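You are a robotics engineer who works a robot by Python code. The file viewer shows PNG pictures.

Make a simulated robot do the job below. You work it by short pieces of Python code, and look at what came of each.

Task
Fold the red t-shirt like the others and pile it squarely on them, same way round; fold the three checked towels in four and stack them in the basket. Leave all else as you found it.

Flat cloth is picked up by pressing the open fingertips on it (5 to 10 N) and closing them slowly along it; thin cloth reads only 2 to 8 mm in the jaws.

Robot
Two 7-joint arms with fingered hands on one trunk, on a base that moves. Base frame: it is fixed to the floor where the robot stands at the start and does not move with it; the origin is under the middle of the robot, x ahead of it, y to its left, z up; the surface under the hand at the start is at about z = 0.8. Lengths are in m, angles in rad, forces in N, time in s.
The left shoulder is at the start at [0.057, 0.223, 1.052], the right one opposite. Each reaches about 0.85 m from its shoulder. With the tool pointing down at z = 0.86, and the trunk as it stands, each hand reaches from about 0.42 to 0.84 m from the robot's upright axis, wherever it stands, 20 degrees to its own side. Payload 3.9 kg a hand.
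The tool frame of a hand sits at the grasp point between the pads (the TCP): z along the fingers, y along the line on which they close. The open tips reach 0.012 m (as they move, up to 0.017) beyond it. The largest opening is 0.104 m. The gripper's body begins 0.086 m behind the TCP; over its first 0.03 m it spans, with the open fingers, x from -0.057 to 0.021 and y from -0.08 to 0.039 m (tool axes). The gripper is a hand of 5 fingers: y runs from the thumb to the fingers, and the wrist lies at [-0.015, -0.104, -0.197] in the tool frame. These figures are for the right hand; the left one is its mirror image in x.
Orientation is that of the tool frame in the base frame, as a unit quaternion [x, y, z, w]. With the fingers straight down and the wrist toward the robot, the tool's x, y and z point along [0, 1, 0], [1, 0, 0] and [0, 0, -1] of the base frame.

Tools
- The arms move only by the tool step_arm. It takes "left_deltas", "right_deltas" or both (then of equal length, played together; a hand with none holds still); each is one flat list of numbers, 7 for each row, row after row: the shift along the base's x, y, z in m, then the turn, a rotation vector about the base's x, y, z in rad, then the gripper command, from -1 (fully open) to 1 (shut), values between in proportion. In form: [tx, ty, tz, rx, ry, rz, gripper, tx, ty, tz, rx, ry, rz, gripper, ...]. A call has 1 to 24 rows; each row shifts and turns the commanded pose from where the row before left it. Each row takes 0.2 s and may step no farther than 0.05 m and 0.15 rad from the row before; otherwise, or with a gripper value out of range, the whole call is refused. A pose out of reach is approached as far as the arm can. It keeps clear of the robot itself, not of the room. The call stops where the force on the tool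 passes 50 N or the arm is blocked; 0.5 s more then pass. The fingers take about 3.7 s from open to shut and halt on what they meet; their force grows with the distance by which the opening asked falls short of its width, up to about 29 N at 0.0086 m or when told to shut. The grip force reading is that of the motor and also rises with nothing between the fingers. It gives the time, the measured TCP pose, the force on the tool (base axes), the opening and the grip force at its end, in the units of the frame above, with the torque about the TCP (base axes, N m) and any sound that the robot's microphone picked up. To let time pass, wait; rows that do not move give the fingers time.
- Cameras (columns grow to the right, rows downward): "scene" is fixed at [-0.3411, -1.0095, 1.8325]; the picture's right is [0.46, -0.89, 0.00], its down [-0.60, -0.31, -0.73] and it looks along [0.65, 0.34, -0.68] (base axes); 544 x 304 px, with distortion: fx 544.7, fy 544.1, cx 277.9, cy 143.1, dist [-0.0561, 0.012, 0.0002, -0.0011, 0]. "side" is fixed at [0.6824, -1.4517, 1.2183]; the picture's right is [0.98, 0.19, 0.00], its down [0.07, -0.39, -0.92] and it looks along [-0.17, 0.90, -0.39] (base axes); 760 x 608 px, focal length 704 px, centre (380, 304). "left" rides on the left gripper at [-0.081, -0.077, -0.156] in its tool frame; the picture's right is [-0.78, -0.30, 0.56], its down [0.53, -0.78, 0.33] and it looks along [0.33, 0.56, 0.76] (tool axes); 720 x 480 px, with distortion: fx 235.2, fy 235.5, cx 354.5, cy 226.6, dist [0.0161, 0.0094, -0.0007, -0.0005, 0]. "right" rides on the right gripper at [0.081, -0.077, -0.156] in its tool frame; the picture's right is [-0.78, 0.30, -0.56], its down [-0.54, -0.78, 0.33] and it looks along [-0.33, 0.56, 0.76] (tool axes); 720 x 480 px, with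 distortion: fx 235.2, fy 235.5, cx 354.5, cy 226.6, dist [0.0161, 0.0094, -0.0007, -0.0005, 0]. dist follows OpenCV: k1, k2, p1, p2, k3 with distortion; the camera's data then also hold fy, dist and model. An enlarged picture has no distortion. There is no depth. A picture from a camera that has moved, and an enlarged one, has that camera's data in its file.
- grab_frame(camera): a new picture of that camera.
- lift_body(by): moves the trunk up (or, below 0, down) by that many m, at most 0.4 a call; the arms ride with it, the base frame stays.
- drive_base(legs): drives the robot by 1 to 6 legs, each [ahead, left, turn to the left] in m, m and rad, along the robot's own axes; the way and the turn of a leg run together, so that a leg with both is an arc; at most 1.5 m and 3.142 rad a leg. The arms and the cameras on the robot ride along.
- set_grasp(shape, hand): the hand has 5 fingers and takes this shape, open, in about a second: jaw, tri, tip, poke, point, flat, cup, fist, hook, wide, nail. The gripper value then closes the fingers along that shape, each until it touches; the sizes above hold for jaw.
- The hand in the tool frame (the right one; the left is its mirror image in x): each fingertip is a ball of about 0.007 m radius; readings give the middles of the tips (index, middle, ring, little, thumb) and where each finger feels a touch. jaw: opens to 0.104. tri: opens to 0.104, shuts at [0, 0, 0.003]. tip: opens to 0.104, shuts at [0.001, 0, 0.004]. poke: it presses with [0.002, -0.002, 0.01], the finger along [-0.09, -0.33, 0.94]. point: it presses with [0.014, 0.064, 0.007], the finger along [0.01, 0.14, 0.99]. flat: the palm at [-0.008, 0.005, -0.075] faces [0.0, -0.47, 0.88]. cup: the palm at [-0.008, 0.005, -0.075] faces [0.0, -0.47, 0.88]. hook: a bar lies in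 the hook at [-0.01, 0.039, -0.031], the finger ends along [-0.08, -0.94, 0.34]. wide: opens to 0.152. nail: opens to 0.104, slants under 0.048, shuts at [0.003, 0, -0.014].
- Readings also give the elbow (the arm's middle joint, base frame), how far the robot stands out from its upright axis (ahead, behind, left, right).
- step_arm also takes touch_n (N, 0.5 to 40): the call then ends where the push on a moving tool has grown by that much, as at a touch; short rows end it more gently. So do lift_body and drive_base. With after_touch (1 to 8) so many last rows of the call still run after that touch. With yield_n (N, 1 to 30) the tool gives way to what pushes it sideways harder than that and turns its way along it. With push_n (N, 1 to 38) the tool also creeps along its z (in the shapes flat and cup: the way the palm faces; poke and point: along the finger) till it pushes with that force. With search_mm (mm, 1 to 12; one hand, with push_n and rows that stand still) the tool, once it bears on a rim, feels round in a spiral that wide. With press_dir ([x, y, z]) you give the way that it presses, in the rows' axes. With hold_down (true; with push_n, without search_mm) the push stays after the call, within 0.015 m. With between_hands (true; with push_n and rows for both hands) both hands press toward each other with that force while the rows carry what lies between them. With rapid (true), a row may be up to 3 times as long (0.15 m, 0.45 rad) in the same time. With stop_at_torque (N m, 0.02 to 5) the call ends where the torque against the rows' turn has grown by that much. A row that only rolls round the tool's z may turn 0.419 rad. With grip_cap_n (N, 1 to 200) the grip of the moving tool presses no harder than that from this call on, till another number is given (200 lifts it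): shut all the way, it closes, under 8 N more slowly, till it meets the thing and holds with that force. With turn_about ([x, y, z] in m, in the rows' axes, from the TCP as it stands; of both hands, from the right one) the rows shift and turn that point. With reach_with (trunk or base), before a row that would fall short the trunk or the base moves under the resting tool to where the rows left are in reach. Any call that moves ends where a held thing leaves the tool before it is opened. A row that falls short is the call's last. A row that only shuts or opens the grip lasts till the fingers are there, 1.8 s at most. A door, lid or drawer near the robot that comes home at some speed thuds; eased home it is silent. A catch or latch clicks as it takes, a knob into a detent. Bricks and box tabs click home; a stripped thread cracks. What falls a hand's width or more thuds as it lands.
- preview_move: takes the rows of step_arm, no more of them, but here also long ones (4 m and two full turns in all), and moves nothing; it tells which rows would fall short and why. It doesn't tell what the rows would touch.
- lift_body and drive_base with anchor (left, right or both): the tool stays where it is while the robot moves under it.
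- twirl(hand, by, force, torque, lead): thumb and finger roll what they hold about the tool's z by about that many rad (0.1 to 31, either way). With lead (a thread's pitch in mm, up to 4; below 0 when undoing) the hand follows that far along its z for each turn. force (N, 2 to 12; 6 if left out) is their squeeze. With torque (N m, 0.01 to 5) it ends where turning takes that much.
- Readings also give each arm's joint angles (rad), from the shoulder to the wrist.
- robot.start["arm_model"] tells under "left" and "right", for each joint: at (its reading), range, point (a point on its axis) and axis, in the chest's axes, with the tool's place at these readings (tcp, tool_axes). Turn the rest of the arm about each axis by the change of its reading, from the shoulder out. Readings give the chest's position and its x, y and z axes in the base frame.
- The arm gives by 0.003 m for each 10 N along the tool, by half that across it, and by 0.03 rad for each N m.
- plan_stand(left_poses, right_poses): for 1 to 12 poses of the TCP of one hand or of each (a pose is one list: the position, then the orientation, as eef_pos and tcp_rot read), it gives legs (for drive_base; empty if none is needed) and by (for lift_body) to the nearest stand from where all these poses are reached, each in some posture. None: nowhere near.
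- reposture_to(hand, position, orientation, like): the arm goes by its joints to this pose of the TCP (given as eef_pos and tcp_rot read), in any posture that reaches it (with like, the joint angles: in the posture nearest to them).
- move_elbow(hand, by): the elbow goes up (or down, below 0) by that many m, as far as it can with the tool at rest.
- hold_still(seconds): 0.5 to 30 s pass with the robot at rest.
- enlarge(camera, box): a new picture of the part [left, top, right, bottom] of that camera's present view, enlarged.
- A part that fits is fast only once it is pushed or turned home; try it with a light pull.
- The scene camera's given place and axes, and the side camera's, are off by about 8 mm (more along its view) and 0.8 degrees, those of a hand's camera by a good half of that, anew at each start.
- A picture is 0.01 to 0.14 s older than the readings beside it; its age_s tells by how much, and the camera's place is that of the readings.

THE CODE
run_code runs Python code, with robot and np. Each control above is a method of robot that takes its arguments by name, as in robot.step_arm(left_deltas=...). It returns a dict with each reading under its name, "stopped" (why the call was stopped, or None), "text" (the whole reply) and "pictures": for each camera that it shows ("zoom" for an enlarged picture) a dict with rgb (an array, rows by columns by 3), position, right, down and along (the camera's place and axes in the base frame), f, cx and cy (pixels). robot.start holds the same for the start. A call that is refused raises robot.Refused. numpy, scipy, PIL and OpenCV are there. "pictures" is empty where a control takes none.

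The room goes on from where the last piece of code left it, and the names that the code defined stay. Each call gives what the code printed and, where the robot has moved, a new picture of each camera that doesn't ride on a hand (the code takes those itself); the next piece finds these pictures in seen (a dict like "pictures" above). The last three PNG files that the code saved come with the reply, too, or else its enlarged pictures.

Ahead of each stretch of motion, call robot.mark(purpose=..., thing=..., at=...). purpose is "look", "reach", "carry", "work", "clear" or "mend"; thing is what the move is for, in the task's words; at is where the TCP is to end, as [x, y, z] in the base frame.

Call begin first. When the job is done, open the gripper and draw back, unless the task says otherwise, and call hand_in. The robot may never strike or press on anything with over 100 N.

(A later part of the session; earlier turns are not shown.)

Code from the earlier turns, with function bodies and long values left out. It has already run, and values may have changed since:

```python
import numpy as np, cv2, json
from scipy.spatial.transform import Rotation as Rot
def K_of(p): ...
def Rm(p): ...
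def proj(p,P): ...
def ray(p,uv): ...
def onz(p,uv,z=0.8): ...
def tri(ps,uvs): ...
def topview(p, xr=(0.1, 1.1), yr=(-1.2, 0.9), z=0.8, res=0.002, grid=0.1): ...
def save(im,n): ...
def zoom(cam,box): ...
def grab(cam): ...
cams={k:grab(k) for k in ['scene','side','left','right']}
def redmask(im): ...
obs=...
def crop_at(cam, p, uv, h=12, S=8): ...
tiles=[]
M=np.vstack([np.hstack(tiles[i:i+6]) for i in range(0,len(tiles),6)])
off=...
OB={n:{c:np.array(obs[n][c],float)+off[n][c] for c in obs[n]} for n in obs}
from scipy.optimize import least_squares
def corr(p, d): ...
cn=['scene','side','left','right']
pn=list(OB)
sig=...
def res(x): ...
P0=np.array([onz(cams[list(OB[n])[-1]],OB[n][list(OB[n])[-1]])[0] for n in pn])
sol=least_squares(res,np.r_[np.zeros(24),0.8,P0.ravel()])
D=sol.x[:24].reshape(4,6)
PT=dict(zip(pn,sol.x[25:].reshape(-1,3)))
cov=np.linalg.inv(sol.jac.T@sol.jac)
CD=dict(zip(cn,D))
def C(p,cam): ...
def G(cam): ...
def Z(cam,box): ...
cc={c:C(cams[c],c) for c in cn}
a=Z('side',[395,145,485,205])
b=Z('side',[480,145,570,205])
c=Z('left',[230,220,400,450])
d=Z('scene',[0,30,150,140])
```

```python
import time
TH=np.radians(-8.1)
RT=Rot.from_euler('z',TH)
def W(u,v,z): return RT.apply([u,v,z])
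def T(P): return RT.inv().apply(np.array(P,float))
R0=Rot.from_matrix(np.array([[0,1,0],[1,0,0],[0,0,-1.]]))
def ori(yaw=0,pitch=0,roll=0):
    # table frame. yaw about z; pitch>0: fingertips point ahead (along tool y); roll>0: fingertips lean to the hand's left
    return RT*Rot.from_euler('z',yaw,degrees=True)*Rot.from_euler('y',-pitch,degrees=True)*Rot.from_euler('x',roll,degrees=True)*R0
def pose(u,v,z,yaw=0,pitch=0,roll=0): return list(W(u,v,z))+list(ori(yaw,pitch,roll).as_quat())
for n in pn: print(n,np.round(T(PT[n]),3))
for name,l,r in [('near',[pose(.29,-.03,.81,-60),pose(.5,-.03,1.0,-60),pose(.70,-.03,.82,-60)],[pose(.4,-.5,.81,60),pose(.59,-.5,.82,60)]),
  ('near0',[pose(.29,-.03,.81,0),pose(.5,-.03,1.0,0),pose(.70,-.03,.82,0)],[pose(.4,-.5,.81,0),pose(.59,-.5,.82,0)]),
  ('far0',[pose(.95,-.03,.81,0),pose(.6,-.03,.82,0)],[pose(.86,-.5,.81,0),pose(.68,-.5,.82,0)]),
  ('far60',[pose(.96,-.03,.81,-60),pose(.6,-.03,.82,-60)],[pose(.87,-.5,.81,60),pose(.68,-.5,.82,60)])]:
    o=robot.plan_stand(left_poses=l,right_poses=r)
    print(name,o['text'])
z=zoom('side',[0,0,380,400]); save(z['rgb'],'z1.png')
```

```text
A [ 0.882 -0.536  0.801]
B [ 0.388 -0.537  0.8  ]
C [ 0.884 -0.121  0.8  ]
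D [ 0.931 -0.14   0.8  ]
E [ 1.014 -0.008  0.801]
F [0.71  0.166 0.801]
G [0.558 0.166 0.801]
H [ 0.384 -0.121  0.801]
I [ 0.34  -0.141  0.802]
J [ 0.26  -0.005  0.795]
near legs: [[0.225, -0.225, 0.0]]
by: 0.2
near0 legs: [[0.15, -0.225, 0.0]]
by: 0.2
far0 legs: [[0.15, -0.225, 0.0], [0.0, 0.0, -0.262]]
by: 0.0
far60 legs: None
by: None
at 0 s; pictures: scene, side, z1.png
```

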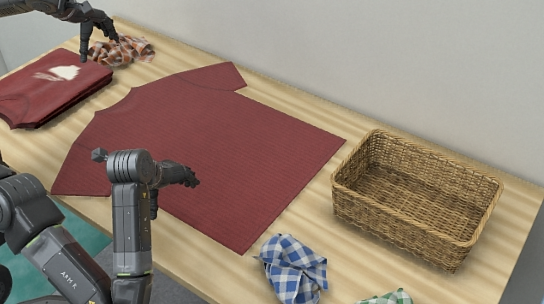

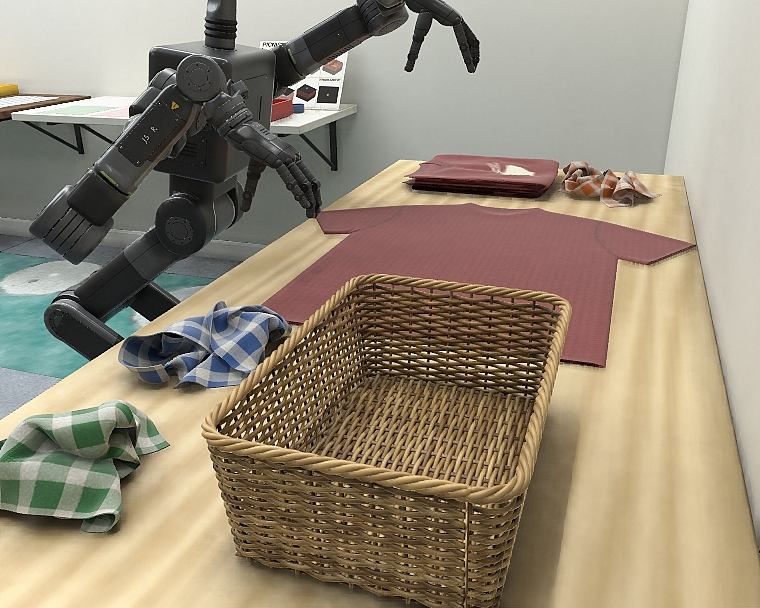

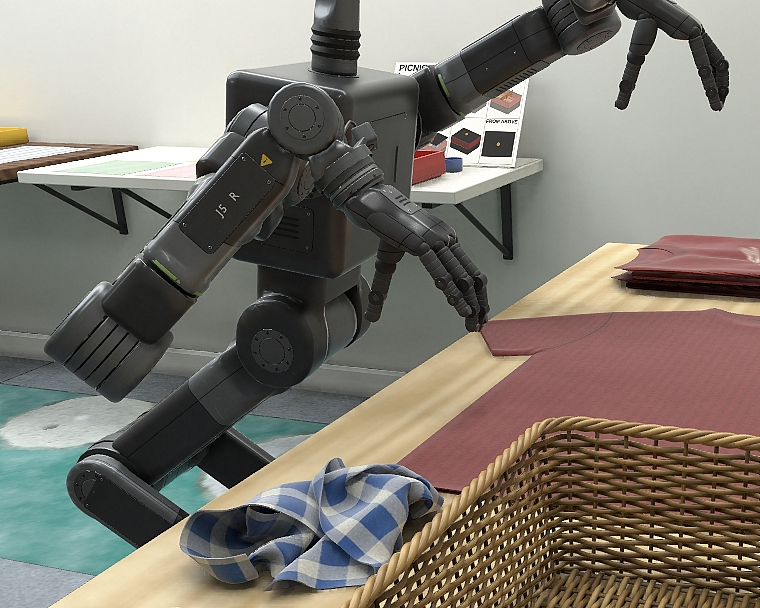

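```python
AM=robot.start['arm_model']
def fk(h,q,full=False):
    m=AM[h]; R=np.eye(3); t=np.zeros(3); pts=[];axs=[]
    for i in range(7):
        a=np.array(m['axis'][i]);a=a/np.linalg.norm(a);p=np.array(m['point'][i])
        pts.append(R@p+t); axs.append(R@a)
        th=q[i]-m['at'][i]
        Kx=np.array([[0,-a[2],a[1]],[a[2],0,-a[0]],[-a[1],a[0],0]])
        Ri=np.eye(3)+np.sin(th)*Kx+(1-np.cos(th))*Kx@Kx
        t=R@(p-Ri@p)+t; R=R@Ri
    P=R@np.array(m['tcp'])+t; Rt=R@np.array(m['tool_axes']).T
    return (P,Rt,np.array(pts),np.array(axs)) if full else (P,Rt)
ST=robot.start
def upd(r):
    global ST
    if 'left_eef_pos' in r: ST=r
    return r
def chest_rel(st=None):
    st=st or ST
    x,y,hd=st['robot x, y, heading']; Rz=Rot.from_euler('z',hd).as_matrix()
    return Rz.T@(np.array(st['chest position'])-[x,y,0]), Rz.T@np.array(st['chest axes']).T
def chest_at(stand,dz=0):
    # stand=(u,v,heading deg in table frame)
    p,R=chest_rel(); Rz=Rot.from_euler('z',np.radians(stand[2])+TH).as_matrix()
    return W(stand[0],stand[1],0)+Rz@p+[0,0,dz], Rz@R
def ik(h,P,Rt,ch,q0,it=60):
    cp,cR=ch; Pc=cR.T@(np.array(P)-cp); Rc=cR.T@Rt
    rg=np.array(AM[h]['range']); q=np.array(q0,float)
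    for k in range(it):
        p,R,pts,axs=fk(h,q,True)
        e=np.r_[Pc-p,0.3*Rot.from_matrix(Rc@R.T).as_rotvec()]
        if np.linalg.norm(e)<2e-4: break
        J=np.vstack([np.cross(axs,p-pts).T,0.3*axs.T])
        for _ in range(2):
            dq=J.T@np.linalg.solve(J@J.T+1e-4*np.eye(6),e)
            bad=((q<=rg[:,0]+0.031)&(dq<0))|((q>=rg[:,1]-0.031)&(dq>0))
            if not bad.any(): break
            J[:,bad]=0
        dq*=min(1,0.3/(np.abs(dq).max()+1e-9))
        q=np.clip(q+dq,rg[:,0]+0.03,rg[:,1]-0.03)
    return q,np.linalg.norm(e)
def stand_now():
    x,y,hd=ST['robot x, y, heading']; t=T([x,y,0]); return (t[0],t[1],np.degrees(hd-TH))
print(stand_now(), chest_rel())
for h in ('left','right'):
    p,R=fk(h,ST[h+'_joint angles']); cp,cR=chest_at(stand_now()); print(cp+cR@p, ST[h+'_eef_pos'])
def prev(stand,left=None,right=None,dz=0,g=-1):
    # preview poses (lists of 7) as if the robot stood at stand
    cp,cR=chest_at(stand,dz); cp0,cR0=chest_at(stand_now())
    M=cR0@cR.T; out={}
    for h,ps in (('left',left),('right',right)):
        if ps is None: continue
        p=np.array(ST[h+'_eef_pos']); R=Rot.from_quat(ST[h+'_tcp_rot']); rows=[]
        for s in ps:
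            p2=cp0+M@(np.array(s[:3])-cp); R2=Rot.from_matrix(M)*Rot.from_quat(s[3:])
            rows+=list(p2-p)+list((R2*R.inv()).as_rotvec())+[g]; p,R=p2,R2
        out[h+'_deltas']=[float(x) for x in rows]
    return robot.preview_move(**out)
o=prev((0.0,-0.25,0),left=[pose(.29,-.03,.9,-60),pose(.29,-.03,.81,-60),pose(.5,-.03,1.0,-60),pose(.70,-.03,.82,-60)],right=[pose(.4,-.5,.9,60),pose(.4,-.5,.81,60),pose(.5,-.5,.9,60),pose(.59,-.5,.82,60)])
print(o['text'], o.keys())
hip=ray(C(z,'side'),(272,345))[0]; ps=C(z,'side')['position']; print('hip',ps+hip*((-0.13-ps[1])/hip[1]))
for uv in [(325,350),(350,275),(418,85),(80,490)]:
    hip=ray(C(z,'side'),uv)[0]; print(uv,ps+hip*((-0.12-ps[1])/hip[1]),ps+hip*((0.12-ps[1])/hip[1]))
```

```text
(np.float64(0.0025748045168937452), np.float64(0.0017805565702284118), np.float64(7.8135211024345885)) (array([ 0.0156178 , -0.00352196,  1.0584    ]), array([[ 0.98628567, -0.00499998,  0.16500794],
       [ 0.00533147,  0.9999875 , -0.00117498],
       [-0.165     ,  0.0021    ,  0.9863    ]]))
[ 0.51628156 -0.05904791  1.10298772] [0.5169, -0.0616, 1.1022]
[ 0.30070159 -0.39882188  0.91467399] [0.3012, -0.4009, 0.9127]
left hand would fall short: row 1, 2 (row 1: joint 4 at its end (1 is at the shoulder); short by 0.058 m and 0.157 rad; another posture of the arm reaches the last pose; with reach_with the robot looks for a place from which the rows are in reach)
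left fingertips at the last pose, as now bent (base frame): [[0.727, 0.166, 0.818], [0.742, 0.173, 0.817], [0.757, 0.181, 0.821], [0.769, 0.191, 0.84], [0.674, 0.27, 0.819]]
right fingertips at the last pose, as now bent (base frame): [[0.615, -0.197, 0.818], [0.63, -0.205, 0.817], [0.645, -0.214, 0.821], [0.657, -0.223, 0.84], [0.561, -0.302, 0.819]] dict_keys(['stopped', 'text', 'left hand would fall short', 'left fingertips at the last pose, as now bent (base frame)', 'right fingertips at the last pose, as now bent (base frame)', 'pictures'])
hip [-0.0185183  -0.13        0.78705485]
(325, 350) [ 0.05482189 -0.12        0.77981298] [-0.05781468  0.12        0.70154408]
(350, 275) [ 0.10312234 -0.12        0.88650998] [-8.11896831e-04  1.20000000e-01  8.27464773e-01]
(418, 85) [ 0.21791809 -0.12        1.12674012] [0.13466671 0.12       1.11097739]
(80, 490) [-0.37929284 -0.12        0.53549699] [-0.57014424  0.12        0.41320947]
at 0 s; pictures: scene, side
```

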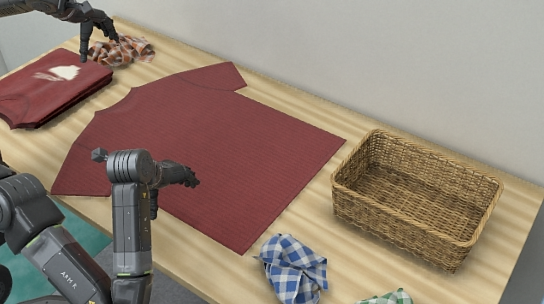

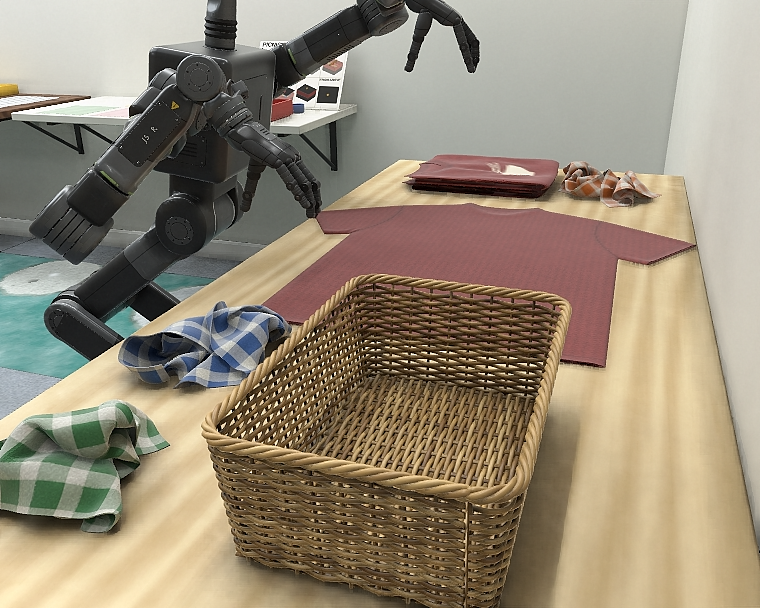

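```python
def wrist_d(h,ps,ch):
    cp,cR=ch; R=Rot.from_quat(ps[3:]).as_matrix()
    # distance shoulder->joint6 centre for present q7 is approximate
    w=np.array(ps[:3])+R@np.array([0.015 if h=='left' else -0.015,-0.104,-0.197])
    s=cp+cR@np.array([0.039,0.225 if h=='left' else -0.221,0])
    return np.linalg.norm(w-s)
seeds={'right':[np.array(q) for q in ([0.6,0.9,1.0,1.6,1.3,-1.5,0.5],[-0.27,1.0,1.1,2.4,1.37,-1.7,0.39],[1.0,0.5,0.5,1.0,1.4,-1.5,1.0],[0.5,1.4,1.4,1.5,0.5,-1.0,0.0])]}
def reach(h,ps,ch,sds):
    best=(None,9)
    for s in sds:
        q,e=ik(h,ps[:3],Rot.from_quat(ps[3:]).as_matrix(),ch,s,it=40)
        if e<best[1]: best=(q,e)
        if e<1e-3: break
    return best
t0=time.time()
for dz in (0,0.15):
  ch=chest_at((0,0,0),dz)
  for yaw in (-45,0,45,90):
    print('dz',dz,'yaw',yaw)
    for v in (0.15,0,-0.15,-0.3,-0.45):
        s=''
        for u in np.arange(0.15,0.91,0.05):
            q,e=reach('right',pose(u,v,.81,yaw),ch,seeds['right'][:2])
            s+='#' if e<1.5e-3 else '.'
        print('  v %5.2f'%v,s)
print(time.time()-t0, 'cols 0.15..0.90')
```

```text
dz 0 yaw -45
  v  0.15 .....##.........
  v  0.00 ....########....
  v -0.15 ....#########...
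  v -0.30 .....########...
  v -0.45 ....########....
dz 0 yaw 0
  v  0.15 ..#########.....
  v  0.00 ...##########...
  v -0.15 .....########...
  v -0.30 .....########...
  v -0.45 ############....
dz 0 yaw 45
  v  0.15 ###########.....
  v  0.00 ....########....
  v -0.15 .....#######....
  v -0.30 ...#########....
  v -0.45 ###########.....
dz 0 yaw 90
  v  0.15 ##########......
  v  0.00 ..#########.....
  v -0.15 ...########.....
  v -0.30 .#########......
  v -0.45 #########.......
dz 0.15 yaw -45
  v  0.15 .....#..........
  v  0.00 ###########.....
  v -0.15 .###########....
  v -0.30 ...#########....
  v -0.45 ############....
dz 0.15 yaw 0
  v  0.15 ##########......
  v  0.00 ############....
  v -0.15 ...##########...
  v -0.30 ...##########...
  v -0.45 ############....
dz 0.15 yaw 45
  v  0.15 ##########......
  v  0.00 ############....
  v -0.15 ...#########....
  v -0.30 ###########.....
  v -0.45 ##########......
dz 0.15 yaw 90
  v  0.15 #########.......
  v  0.00 ##########......
  v -0.15 .#########......
  v -0.30 ##########......
  v -0.45 ########........
11.458678245544434 cols 0.15..0.90
at 0 s; pictures: none, as the robot has not moved
```

```python
from scipy.interpolate import PchipInterpolator, CubicSpline
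from scipy.spatial.transform import Slerp
def gw(w): return float(np.clip(1-2*w/0.104,-1,1))
def cur(h): return list(ST[h+'_eef_pos'])+list(ST[h+'_tcp_rot'])
for stand in [(0.0,-0.33,0),(-0.03,-0.3,0),(0.03,-0.38,0),(0.0,-0.3,8),(0.02,-0.35,8),(0.05,-0.40,8),(0.05,-0.42,0)]:
    o=prev(stand,left=[pose(.30,-.04,.9,-60),pose(.30,-.04,.81,-60),pose(.5,-.04,1.0,-60),pose(.69,-.04,.82,-60)],right=[pose(.41,-.49,.9,75),pose(.41,-.49,.81,75),pose(.5,-.49,.9,75),pose(.59,-.49,.82,75)])
    print(stand,[ (k,v) for k,v in o.items() if 'short' in k])
```

```text
(0.0, -0.33, 0) []
(-0.03, -0.3, 0) [('left hand would fall short', 'row 4 (row 4: the arm is stretched; short by 0.015 m and 0.0 rad; the last pose is in reach with the trunk moved by -0.15 m; with reach_with the robot looks for a place from which the rows are in reach)')]
(0.03, -0.38, 0) []
(0.0, -0.3, 8) [('left hand would fall short', 'row 4 (row 4: the arm is stretched; short by 0.015 m and 0.0 rad; the last pose is in reach with the trunk moved by -0.15 m; with reach_with the robot looks for a place from which the rows are in reach)')]
(0.02, -0.35, 8) [('left hand would fall short', 'row 4 (row 4: the arm is stretched; short by 0.006 m and 0.0 rad; the last pose is in reach with the trunk moved by -0.15 m; with reach_with the robot looks for a place from which the rows are in reach)')]
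(0.05, -0.4, 8) [('right hand would fall short', 'row 1 (row 1: joint 4 at its end (1 is at the shoulder); short by 0.214 m and 0.942 rad; another posture of the arm reaches the last pose; with reach_with the robot looks for a place from which the rows are in reach)')]
(0.05, -0.42, 0) [('right hand would fall short', 'row 1 (row 1: joint 4 at its end (1 is at the shoulder); short by 0.299 m and 1.152 rad; another posture of the arm reaches the last pose; with reach_with the robot looks for a place from which the rows are in reach)')]
at 0 s; pictures: scene, side
```

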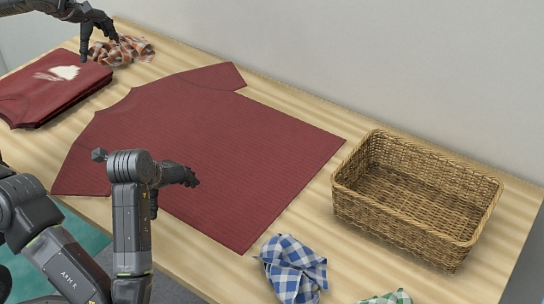

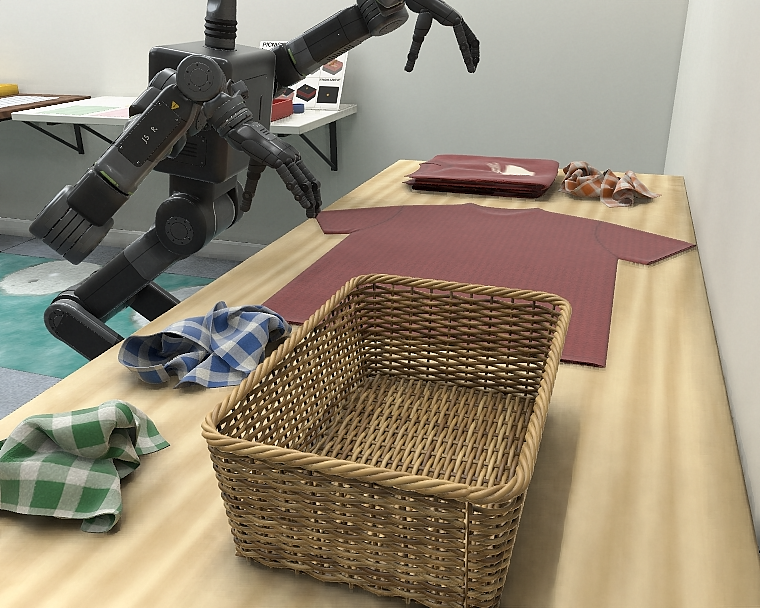

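```python
def leg_to(stand):
    x,y,hd=ST['robot x, y, heading']; P=W(stand[0],stand[1],0); th=np.radians(stand[2])+TH-hd
    d=Rot.from_euler('z',-hd).apply([P[0]-x,P[1]-y,0])[:2]
    if abs(th)>1e-4:
        V=np.array([[np.sin(th),-(1-np.cos(th))],[1-np.cos(th),np.sin(th)]])/th
        d=np.linalg.solve(V,d)
    return [float(d[0]),float(d[1]),float(th)]
def rep(r=None):
    r=r or ST
    print('t %.1f'%r['time'],'stopped:',r['stopped'],'| stand',np.round(stand_now(),3),'chest z',r['chest position'][2])
    for h in ('left','right'):
        Rr=RT.inv()*Rot.from_quat(r[h+'_tcp_rot'])*R0.inv(); e=Rr.as_euler('ZYX',degrees=True)
        print(' ',h,np.round(T(r[h+'_eef_pos']),4),'ypr',np.round([e[0],-e[1],e[2]],1),'F',np.round(T(r[h+'_ft_force']),1),'open',r[h+'_opening'],'grip',r[h+'_grip_force'],'elbow',np.round(T(r[h+'_elbow']),2),'q',np.round(r[h+'_joint angles'],2))
    for k,v in r.items():
        if any(s in k for s in ('touch','short','sound','heard','note')): print('  ',k,v)
GR={'left':-1.0,'right':-1.0}
def curve(h,wps,n,ease=True,start=None):
    # wps: poses (7) after the present one; returns n poses along a smooth curve
    ps=np.array([start or cur(h)]+[list(w[:7]) for w in wps]); Rs=Rot.from_quat(ps[:,3:])
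    d=np.linalg.norm(np.diff(ps[:,:3],axis=0),axis=1); a=(Rs[1:]*Rs[:-1].inv()).magnitude()
    s=np.r_[0,np.cumsum(np.maximum(np.maximum(d,a/3),1e-4))]; s/=s[-1]
    t=np.arange(1,n+1)/n
    if ease:
        k=0.25; vel=np.minimum(1,np.minimum((t-0.5/n)/k,(1-t+0.5/n)/k))*0.85+0.15; t=np.cumsum(vel)/vel.sum()
    t=np.clip(t,0,1)
    P=PchipInterpolator(s,ps[:,:3])(t); Q=Slerp(s,Rs)(t).as_quat()
    return np.c_[P,Q]
def rows_of(h,poses,g,start=None):
    st=start or cur(h); p=np.array(st[:3]); R=Rot.from_quat(st[3:]); out=[]
    g=np.broadcast_to(np.array(g,float),(len(poses),))
    for s,gi in zip(poses,g):
        R2=Rot.from_quat(s[3:7]); out.append(list(np.array(s[:3])-p)+list((R2*R.inv()).as_rotvec())+[gi]); p,R=np.array(s[:3]),R2
    return np.array(out)
def nmin(h,wps,vmax=0.04,wmax=0.13):
    for n in range(2,200):
        r=rows_of(h,curve(h,wps,n),0)
        if np.linalg.norm(r[:,:3],axis=1).max()<=vmax and np.linalg.norm(r[:,3:6],axis=1).max()<=wmax: return n
def play(rows,check=False,**kw):
    # rows: dict hand -> (n,7) array
    n=len(next(iter(rows.values()))); parts=int(np.ceil(n/24)); idx=np.array_split(np.arange(n),parts)
    for ii in idx:
        a={h+'_deltas':[float(x) for x in r[ii].ravel()] for h,r in rows.items()}
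        r=upd(robot.step_arm(**a,**kw))
        for h in rows: GR[h]=float(rows[h][ii[-1],6])
        if r['stopped'] or any('short' in k for k in r): print('!!',r['stopped'],[(k,v) for k,v in r.items() if 'short' in k]); break
    return r
def pv(rows):
    n=len(next(iter(rows.values()))); k=int(np.ceil(n/24)); a={}
    for h,r in rows.items():
        out=[]
        for i in range(0,n,k):
            R=Rot.identity()
            for x in r[i:i+k]: R=Rot.from_rotvec(x[3:6])*R
            out+=list(r[i:i+k,:3].sum(0))+list(R.as_rotvec())+[r[min(i+k,n)-1,6]]
        a[h+'_deltas']=[float(x) for x in out]
    o=robot.preview_move(**a)
    return [(k,v) for k,v in o.items() if 'short' in k]
def mk(left=None,right=None,gl=None,gr=None,vmax=0.04,wmax=0.13,n=None):
    hs={h:w for h,w in (('left',left),('right',right)) if w is not None}
    n=max([nmin(h,w,vmax,wmax) for h,w in hs.items()]+[n or 0])
    gs={'left':gl,'right':gr}
    return {h:rows_of(h,curve(h,w,n),GR[h] if gs[h] is None else gs[h]) for h,w in hs.items()}
def go(left=None,right=None,gl=None,gr=None,vmax=0.04,wmax=0.13,n=None,**kw):
    rows=mk(left,right,gl,gr,vmax,wmax,n); s=pv(rows)
    if s: print('PREVIEW',s); return None
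    return play(rows,**kw)
def mark(p,thing,at): robot.mark(purpose=p,thing=thing,at=[float(x) for x in at[:3]])
def tips(h):
    return T(np.array(ST[h+'_eef_pos'])+Rot.from_quat(ST[h+'_tcp_rot']).apply(ST[h+'_fingertips']))
pl=pose(.302,-.04,.86,-60); pr=pose(.41,-.488,.86,75)
mark('reach','red t-shirt: near sleeve and hem corner',pl)
upd(robot.drive_base(legs=[leg_to((0.01,-0.33,0))])); rep(); print(ST['text'])
```

```text
t 2.8 stopped: None | stand [ 0.005 -0.325 -0.151] chest z 1.0584
  left [ 0.5235 -0.3885  1.1024] ypr [-0.1 -0.1  0.1] F [0.3 0.3 0.5] open 0.1036 grip 0.0 elbow [ 0.36 -0.09  1.2 ] q [ 2.2   0.1  -1.37  1.39  1.36 -1.71  1.26]
  right [ 0.3064 -0.7269  0.9122] ypr [-0.3 -0.1  0.2] F [0.2 0.1 0. ] open 0.1036 grip 0.0 elbow [ 0.   -0.83  0.9 ] q [-0.27  1.    1.1   2.48  1.37 -1.74  0.39]
time: 2.8
left_eef_pos: [0.4635, -0.4584, 1.1024]
left_tcp_rot: [0.756, 0.655, 0.0, -0.001]
left_ft_force: [0.3, 0.3, 0.5]
left_ft_torque: [-0.03, 0.09, -0.04]
left_opening: 0.1036
left_grip_force: 0.0
left_shape: jaw
left_fingertips: [[-0.0057, 0.0577, 0.0024], [0.0113, 0.0593, 0.004], [0.0284, 0.06, 0.0001], [0.043, 0.0574, -0.0195], [0.0001, -0.059, 0.0015]]
left_joint angles: [2.204, 0.098, -1.374, 1.393, 1.363, -1.714, 1.265]
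left_elbow: [0.339, -0.139, 1.204]
right_eef_pos: [0.2009, -0.7628, 0.9122]
right_tcp_rot: [0.757, 0.653, 0.001, -0.002]
right_ft_force: [0.2, 0.1, 0.0]
right_ft_torque: [-0.02, 0.03, -0.01]
right_opening: 0.1036
right_grip_force: 0.0
right_shape: jaw
right_fingertips: [[0.0053, 0.0579, 0.003], [-0.0112, 0.0594, 0.004], [-0.028, 0.0589, 0.0001], [-0.0424, 0.0563, -0.0194], [-0.0001, -0.0588, 0.0023]]
right_joint angles: [-0.272, 1.005, 1.098, 2.48, 1.372, -1.738, 0.389]
right_elbow: [-0.115, -0.825, 0.903]
trunk travel left (down, up): [-0.177, 0.215]
robot x, y, heading: [-0.0404, -0.3227, -0.144]
stands out: [0.59, 0.42, 0.3, 0.58]
chest position: [-0.0212, -0.327, 1.0584]
chest axes: [[0.976, -0.1425, -0.1649], [0.1449, 0.9894, 0.0026], [0.1628, -0.0265, 0.9863]]
at 3 s; pictures: scene, side
```

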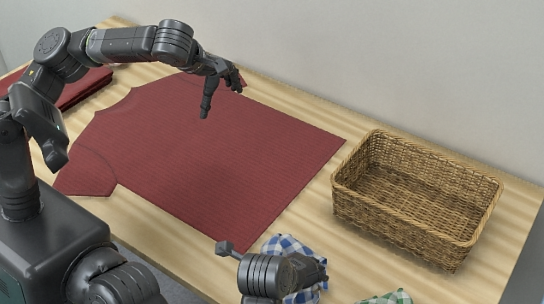

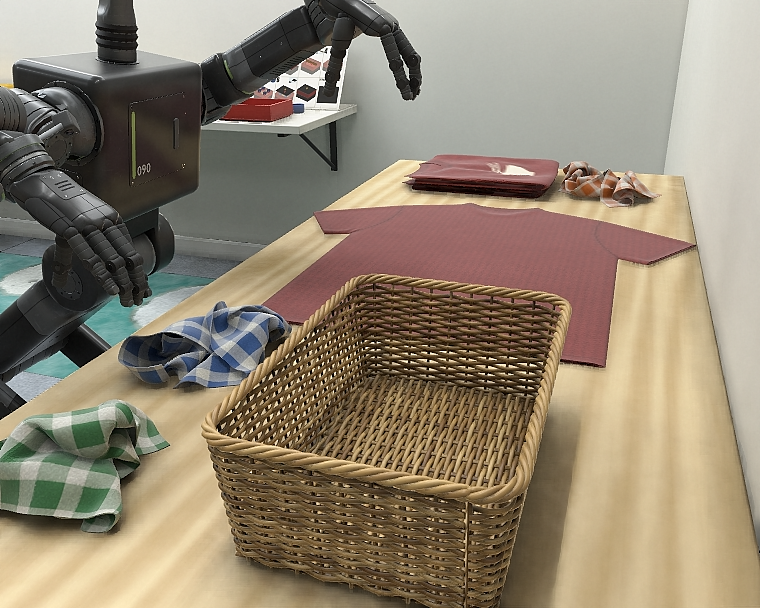

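```python
pl=pose(.302,-.04,.845,-60); pr=pose(.41,-.488,.845,75)
mark('reach','red t-shirt: near sleeve and hem corner',pl)
r=go(left=[pose(.36,-.10,.95,-45),pl],right=[pose(.385,-.55,.915,55),pr],gl=gw(.05),gr=gw(.05)); rep()
def hv(h,name,half=0.15,z=0.8,res=0.0006,grid=0.05,ctr=None):
    p=G(h); c=T(ST[h+'_eef_pos']) if ctr is None else ctr
    im=tv(p,(c[0]-half,c[0]+half),(c[1]-half,c[1]+half),z,res,grid,marks=tips(h))
    raw=p['rgb']; H=im.shape[0]
    raw=cv2.resize(raw,(int(raw.shape[1]*H/raw.shape[0]),H))
    save(np.hstack([raw,im]),name); return p
def tv(p,ur,vr,z=0.8,res=0.001,grid=0.05,marks=None):
    us=np.arange(ur[1],ur[0],-res); vs=np.arange(vr[1],vr[0],-res)
    U,V=np.meshgrid(us,vs,indexing='ij')
    uv=proj(p,RT.apply(np.c_[U.ravel(),V.ravel(),np.full(U.size,z)])).astype(np.float32)
    im=np.ascontiguousarray(cv2.remap(p['rgb'],uv[:,0].reshape(U.shape),uv[:,1].reshape(U.shape),cv2.INTER_CUBIC))
    ov=im.copy()
    gu=np.arange(np.ceil(ur[0]/grid)*grid,ur[1],grid); gv=np.arange(np.ceil(vr[0]/grid)*grid,vr[1],grid)
    for x in gu:
        r=int(round((ur[1]-x)/res)); cv2.line(ov,(0,r),(im.shape[1],r),(0,255,255),1)
    for y in gv:
        c=int(round((vr[1]-y)/res)); cv2.line(ov,(c,0),(c,im.shape[0]),(0,255,255),1)
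    im=cv2.addWeighted(ov,0.3,im,0.7,0)
    for x in gu: cv2.putText(im,'%.2f'%x,(2,int(round((ur[1]-x)/res))-2),0,0.4,(0,0,255),1)
    for y in gv: cv2.putText(im,'%.2f'%y,(int(round((vr[1]-y)/res))+2,12),0,0.4,(0,0,255),1)
    if marks is not None:
        for m in marks: cv2.circle(im,(int((vr[1]-m[1])/res),int((ur[1]-m[0])/res)),max(2,int(0.007/res)),(0,255,0),1)
    return im
hv('left','l.png'); hv('right','r.png')
print(ST['left_fingertips'],ST['right_fingertips'])
```

```text
t 7.3 stopped: None | stand [ 0.005 -0.325 -0.151] chest z 1.0589
  left [ 0.3018 -0.0376  0.8462] ypr [-60.2   0.1  -0.1] F [0.6 0.7 0.4] open 0.0498 grip 0.0 elbow [0.01 0.22 1.07] q [ 1.48  1.82 -1.4   2.44  1.88 -0.9  -0.55]
  right [ 0.4093 -0.4865  0.8461] ypr [74.9  0.  -0.1] F [0. 0. 0.] open 0.0498 grip 0.0 elbow [ 0.22 -0.81  1.16] q [-0.76  2.15  0.74  2.15  2.09 -0.58 -0.56]
[[-0.0056, 0.0315, 0.004], [0.0112, 0.0326, 0.0036], [0.0268, 0.033, 0.0001], [0.0433, 0.0335, -0.012], [0.0005, -0.033, 0.0035]] [[0.0062, 0.0322, 0.0044], [-0.011, 0.0321, 0.004], [-0.0264, 0.033, -0.0001], [-0.0415, 0.0343, -0.0124], [0.0007, -0.0335, 0.0036]]
at 7 s; pictures: scene, side, l.png, r.png
```

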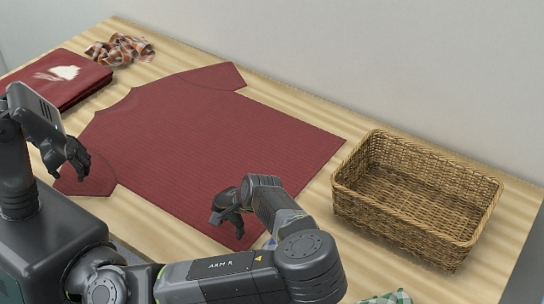

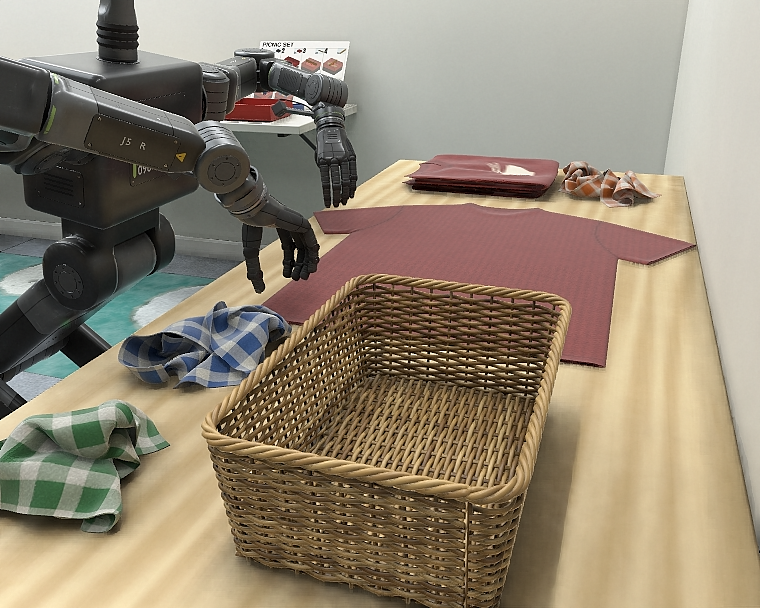

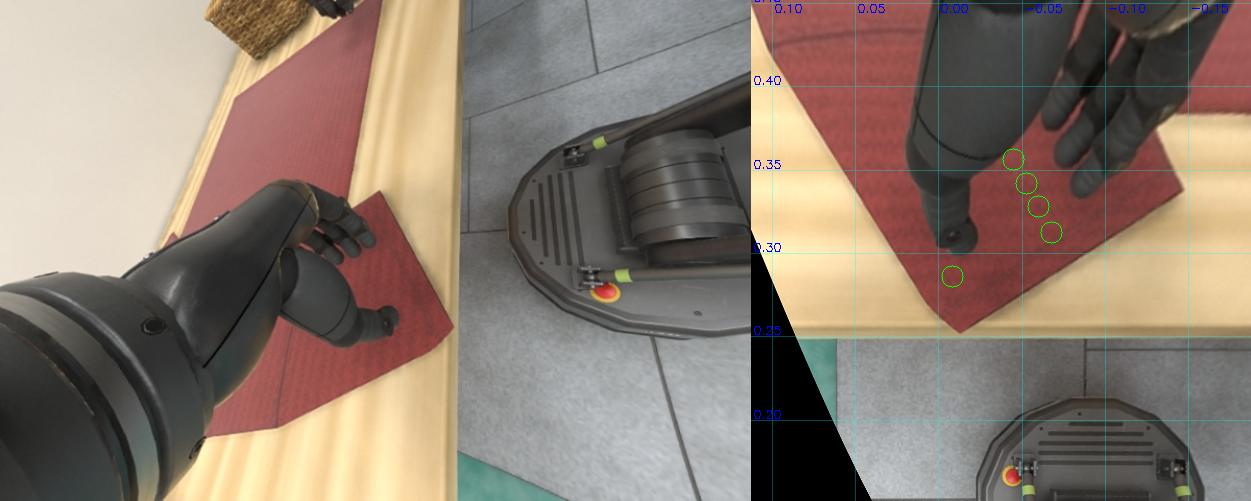

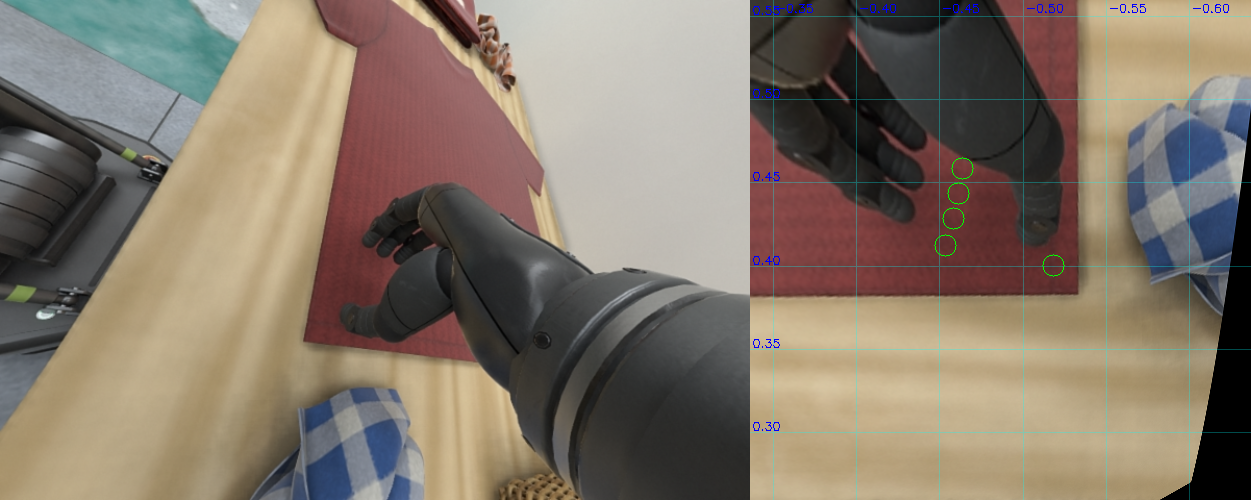

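```python
def pinch(hs,w0,keep=None,push=7,settle=5,step=0.005,g_end=1.0):
    # keep: per hand +1 fingers stay put, -1 thumb stays put, 0 both move
    keep=keep or {}
    rows={h:np.tile([0,0,0,0,0,0,gw(w0[h])],(settle,1)).astype(float) for h in hs}
    r=play(rows,push_n=push,hold_down=True); rep()
    n=int(np.ceil(max(w0.values())/step)); rows={}
    for h in hs:
        y=Rot.from_quat(ST[h+'_tcp_rot']).apply([0,1,0]); y[2]=0; y/=np.linalg.norm(y)
        ws=np.linspace(w0[h],0,n+1)[1:]; d=keep.get(h,0)*(w0[h]-0.004)/2/n
        a=[list(y*d)+[0,0,0,gw(w)] for w in ws]+[[0,0,0,0,0,0,g_end]]*3
        rows[h]=np.array(a,float)
    r=play(rows,push_n=push); rep(); return r
pl=pose(.291,-.044,.818,-60); pr=pose(.403,-.488,.818,75)
mark('reach','red t-shirt: near sleeve and hem corner',pl)
go(left=[pl],right=[pr],vmax=0.012)
r=pinch(['left','right'],{'left':.05,'right':.05},keep={'right':1})
print(r['text'])
def zs(h,name,box=None):
    box=box or ([280,170,460,350] if h=='left' else [260,170,440,350])
    z=Z(h,box); save(z['rgb'],name); return z
zs('left','l.png'); zs('right','r.png')
```

```text
t 9.7 stopped: None | stand [ 0.005 -0.325 -0.151] chest z 1.0585
  left [ 0.2903 -0.0446  0.8132] ypr [-59.6   0.2   0.1] F [0.9 0.6 6.9] open 0.0498 grip 0.1 elbow [0.01 0.22 1.07] q [ 1.45  1.83 -1.52  2.48  1.75 -0.79 -0.53]
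  right [ 0.403  -0.4878  0.8129] ypr [74.9  0.4 -0.4] F [0.1 0.5 7.8] open 0.0502 grip 0.1 elbow [ 0.23 -0.81  1.15] q [-0.82  2.16  0.7   2.16  2.01 -0.49 -0.56]
t 12.8 stopped: None | stand [ 0.005 -0.325 -0.151] chest z 1.0584
  left [ 0.29   -0.0454  0.813 ] ypr [-59.6   0.1  -0. ] F [-0.  -0.5  7.6] open 0.0043 grip 29.3 elbow [0.01 0.22 1.07] q [ 1.45  1.82 -1.52  2.48  1.75 -0.79 -0.52]
  right [ 0.409  -0.4662  0.8123] ypr [74.9  0.3 -0.4] F [ 1.6 -1.4  8.8] open 0.0053 grip 29.2 elbow [ 0.25 -0.79  1.16] q [-0.83  2.25  0.7   2.15  1.99 -0.44 -0.48]
time: 12.8
left_eef_pos: [0.2807, -0.0858, 0.813]
left_tcp_rot: [0.981, 0.193, 0.0, 0.001]
left_ft_force: [-0.1, -0.5, 7.6]
left_mean force: [1.4, -0.32, 8.22]
left_ft_torque: [-0.1, 0.09, -0.05]
left_opening: 0.0043
left_grip_force: 29.3
left_shape: jaw
left_fingertips: [[-0.0086, 0.0094, 0.0033], [0.0123, 0.0079, 0.0035], [0.0275, 0.005, 0.0012], [0.043, 0.0066, -0.0119], [0.0002, -0.0005, -0.0014]]
left_joint angles: [1.447, 1.822, -1.515, 2.475, 1.751, -0.789, -0.522]
left_elbow: [0.038, 0.218, 1.071]
right_eef_pos: [0.3392, -0.5192, 0.8123]
right_tcp_rot: [0.201, 0.98, 0.002, 0.004]
right_ft_force: [1.4, -1.6, 8.8]
right_mean force: [0.39, -1.22, 7.9]
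right_ft_torque: [0.05, -0.05, 0.0]
right_opening: 0.0053
right_grip_force: 29.2
right_shape: jaw
right_fingertips: [[0.0073, 0.0058, 0.0018], [-0.0118, 0.0111, 0.0034], [-0.0275, 0.0041, 0.0012], [-0.0431, 0.0071, -0.0124], [0.0, 0.0027, -0.0019]]
right_joint angles: [-0.833, 2.253, 0.705, 2.149, 1.993, -0.436, -0.485]
right_elbow: [0.138, -0.822, 1.157]
left joints allow a turn about the tool's z of: [3.491, 0.0]
right joints allow a turn about the tool's z of: [0.0, -1.396]
trunk travel left (down, up): [-0.177, 0.215]
robot x, y, heading: [-0.0404, -0.3227, -0.144]
stands out: [0.47, 0.42, 0.61, 0.55]
chest position: [-0.0225, -0.324, 1.0584]
chest axes: [[0.9761, -0.1429, -0.1635], [0.1448, 0.9895, 0.0], [0.1618, -0.0236, 0.9865]]
at 13 s; pictures: scene, side, l.png, r.png
```

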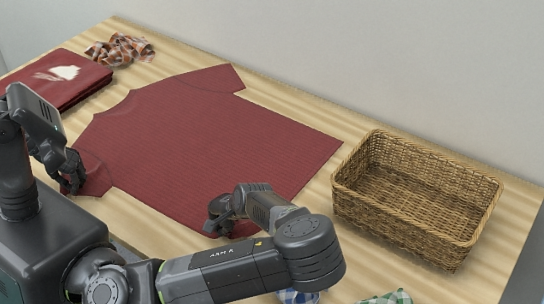

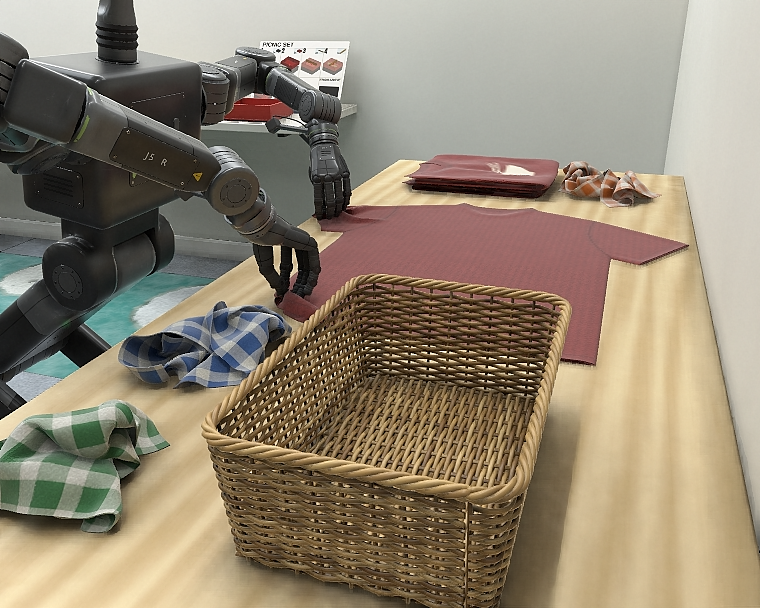

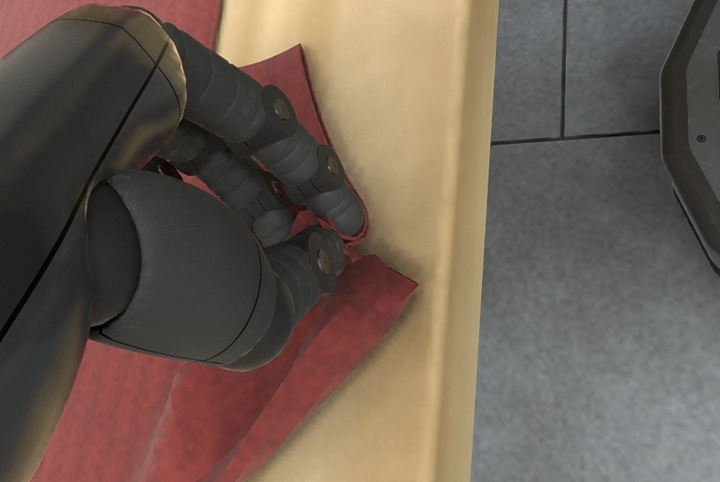

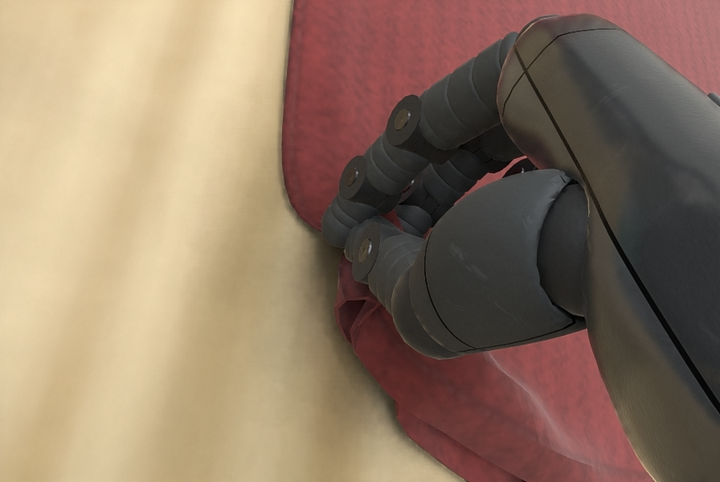

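```python
def hi(cam,box,nx=2,ny=2):
    # several enlargements of a part of a fixed camera
    l,t,r,b=box; out=[]
    for i in range(nx):
        for j in range(ny):
            out.append(Z(cam,[int(l+(r-l)*i/nx)-3*(i>0),int(t+(b-t)*j/ny)-3*(j>0),int(l+(r-l)*(i+1)/nx)+3*(i<nx-1),int(t+(b-t)*(j+1)/ny)+3*(j<ny-1)]))
    return out
def tvs(cam,ur,vr,z=0.8,res=0.001,grid=0.05,marks=None,n=2):
    p=G(cam); H,Wd=p['rgb'].shape[:2]
    cs=proj(p,RT.apply([[u,v,z] for u in ur for v in vr]))
    l,t=np.maximum(cs.min(0)-2,0); r,b=np.minimum(cs.max(0)+2,[Wd,H])
    zs_=hi(cam,[l,t,r,b],n,n)
    us=np.arange(ur[1],ur[0],-res); vs=np.arange(vr[1],vr[0],-res)
    U,V=np.meshgrid(us,vs,indexing='ij'); P=RT.apply(np.c_[U.ravel(),V.ravel(),np.full(U.size,z)])
    im=np.zeros(U.shape+(3,),np.uint8)
    for q in zs_:
        uv=proj(q,P).astype(np.float32); a=uv[:,0].reshape(U.shape); c=uv[:,1].reshape(U.shape)
        ok=(a>1)&(a<q['rgb'].shape[1]-2)&(c>1)&(c<q['rgb'].shape[0]-2)
        im[ok]=cv2.remap(q['rgb'],a,c,cv2.INTER_CUBIC)[ok]
    global RAW; RAW=im.copy()
    ov=im.copy()
    gu=np.arange(np.ceil(ur[0]/grid)*grid,ur[1],grid); gv=np.arange(np.ceil(vr[0]/grid)*grid,vr[1],grid)
    for x in gu:
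        r=int(round((ur[1]-x)/res)); cv2.line(ov,(0,r),(im.shape[1],r),(0,255,255),1)
    for y in gv:
        c=int(round((vr[1]-y)/res)); cv2.line(ov,(c,0),(c,im.shape[0]),(0,255,255),1)
    im=cv2.addWeighted(ov,0.25,im,0.75,0)
    for x in gu: cv2.putText(im,'%.2f'%x,(2,int(round((ur[1]-x)/res))-2),0,0.4,(0,0,255),1)
    for y in gv: cv2.putText(im,'%.2f'%y,(int(round((vr[1]-y)/res))+2,12),0,0.4,(0,0,255),1)
    if marks is not None:
        for m in marks: cv2.circle(im,(int((vr[1]-m[1])/res),int((ur[1]-m[0])/res)),max(2,int(0.007/res)),(0,255,0),1)
    return im
save(tvs('scene',(0.22,1.05),(-0.62,0.3)),'t1.png')
```

```text
at 13 s; pictures: t1.png
```

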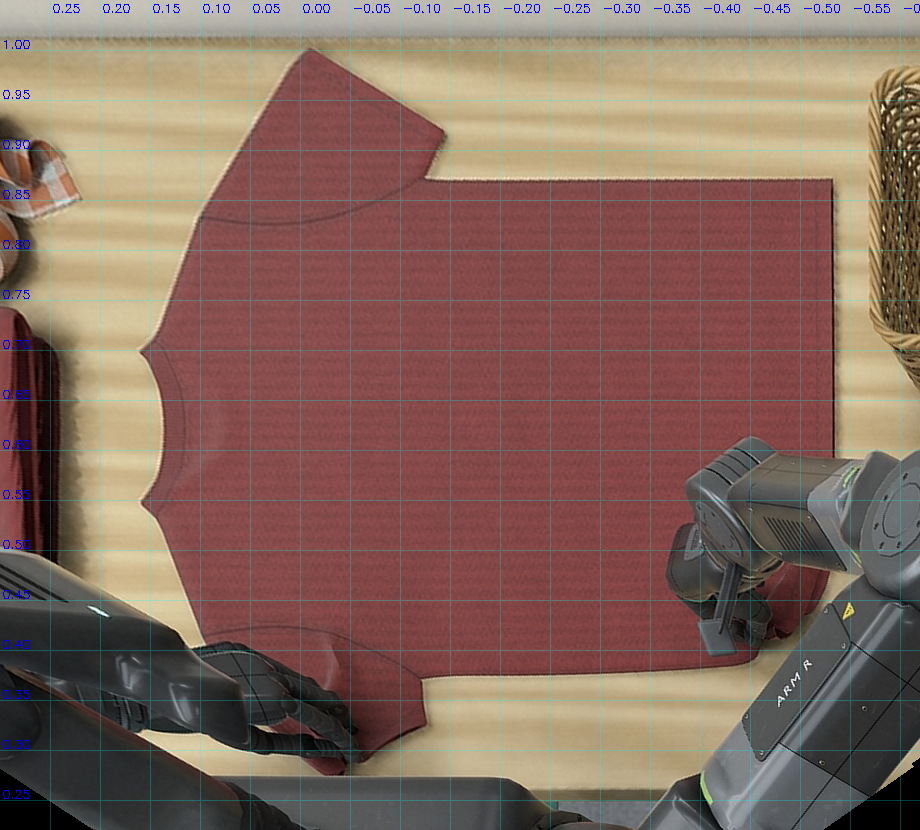

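```python
L=[pose(u,-.045,z,-60) for u,z in [(.31,.87),(.38,.935),(.48,.955),(.57,.915),(.625,.865)]]
R=[pose(u,-.466,z,75) for u,z in [(.418,.838),(.445,.86),(.48,.868),(.515,.858),(.54,.843)]]
mark('work','red t-shirt: fold the near side in',L[-1])
go(left=L,right=R,vmax=0.028); rep()
save(tvs('scene',(0.22,1.05),(-0.62,0.3)),'t1.png')
hv('left','l.png',half=0.2,res=0.0008); hv('right','r.png',half=0.2,res=0.0008)
```

```text
t 18.3 stopped: None | stand [ 0.005 -0.325 -0.151] chest z 1.0582
  left [ 0.6256 -0.0438  0.862 ] ypr [-60.2  -0.2   0.2] F [0.6 0.4 0.8] open 0.0043 grip 29.4 elbow [0.29 0.13 1.02] q [ 1.58  0.85 -1.26  1.21  1.83 -1.23 -0.76]
  right [ 0.5405 -0.4664  0.8386] ypr [74.9 -0.5  0.2] F [ 0.2  0.1 -0.3] open 0.004 grip 29.2 elbow [ 0.3  -0.75  1.13] q [-1.04  2.41  0.99  1.62  2.32 -0.74 -0.82]
at 18 s; pictures: scene, side, t1.png, l.png, r.png
```

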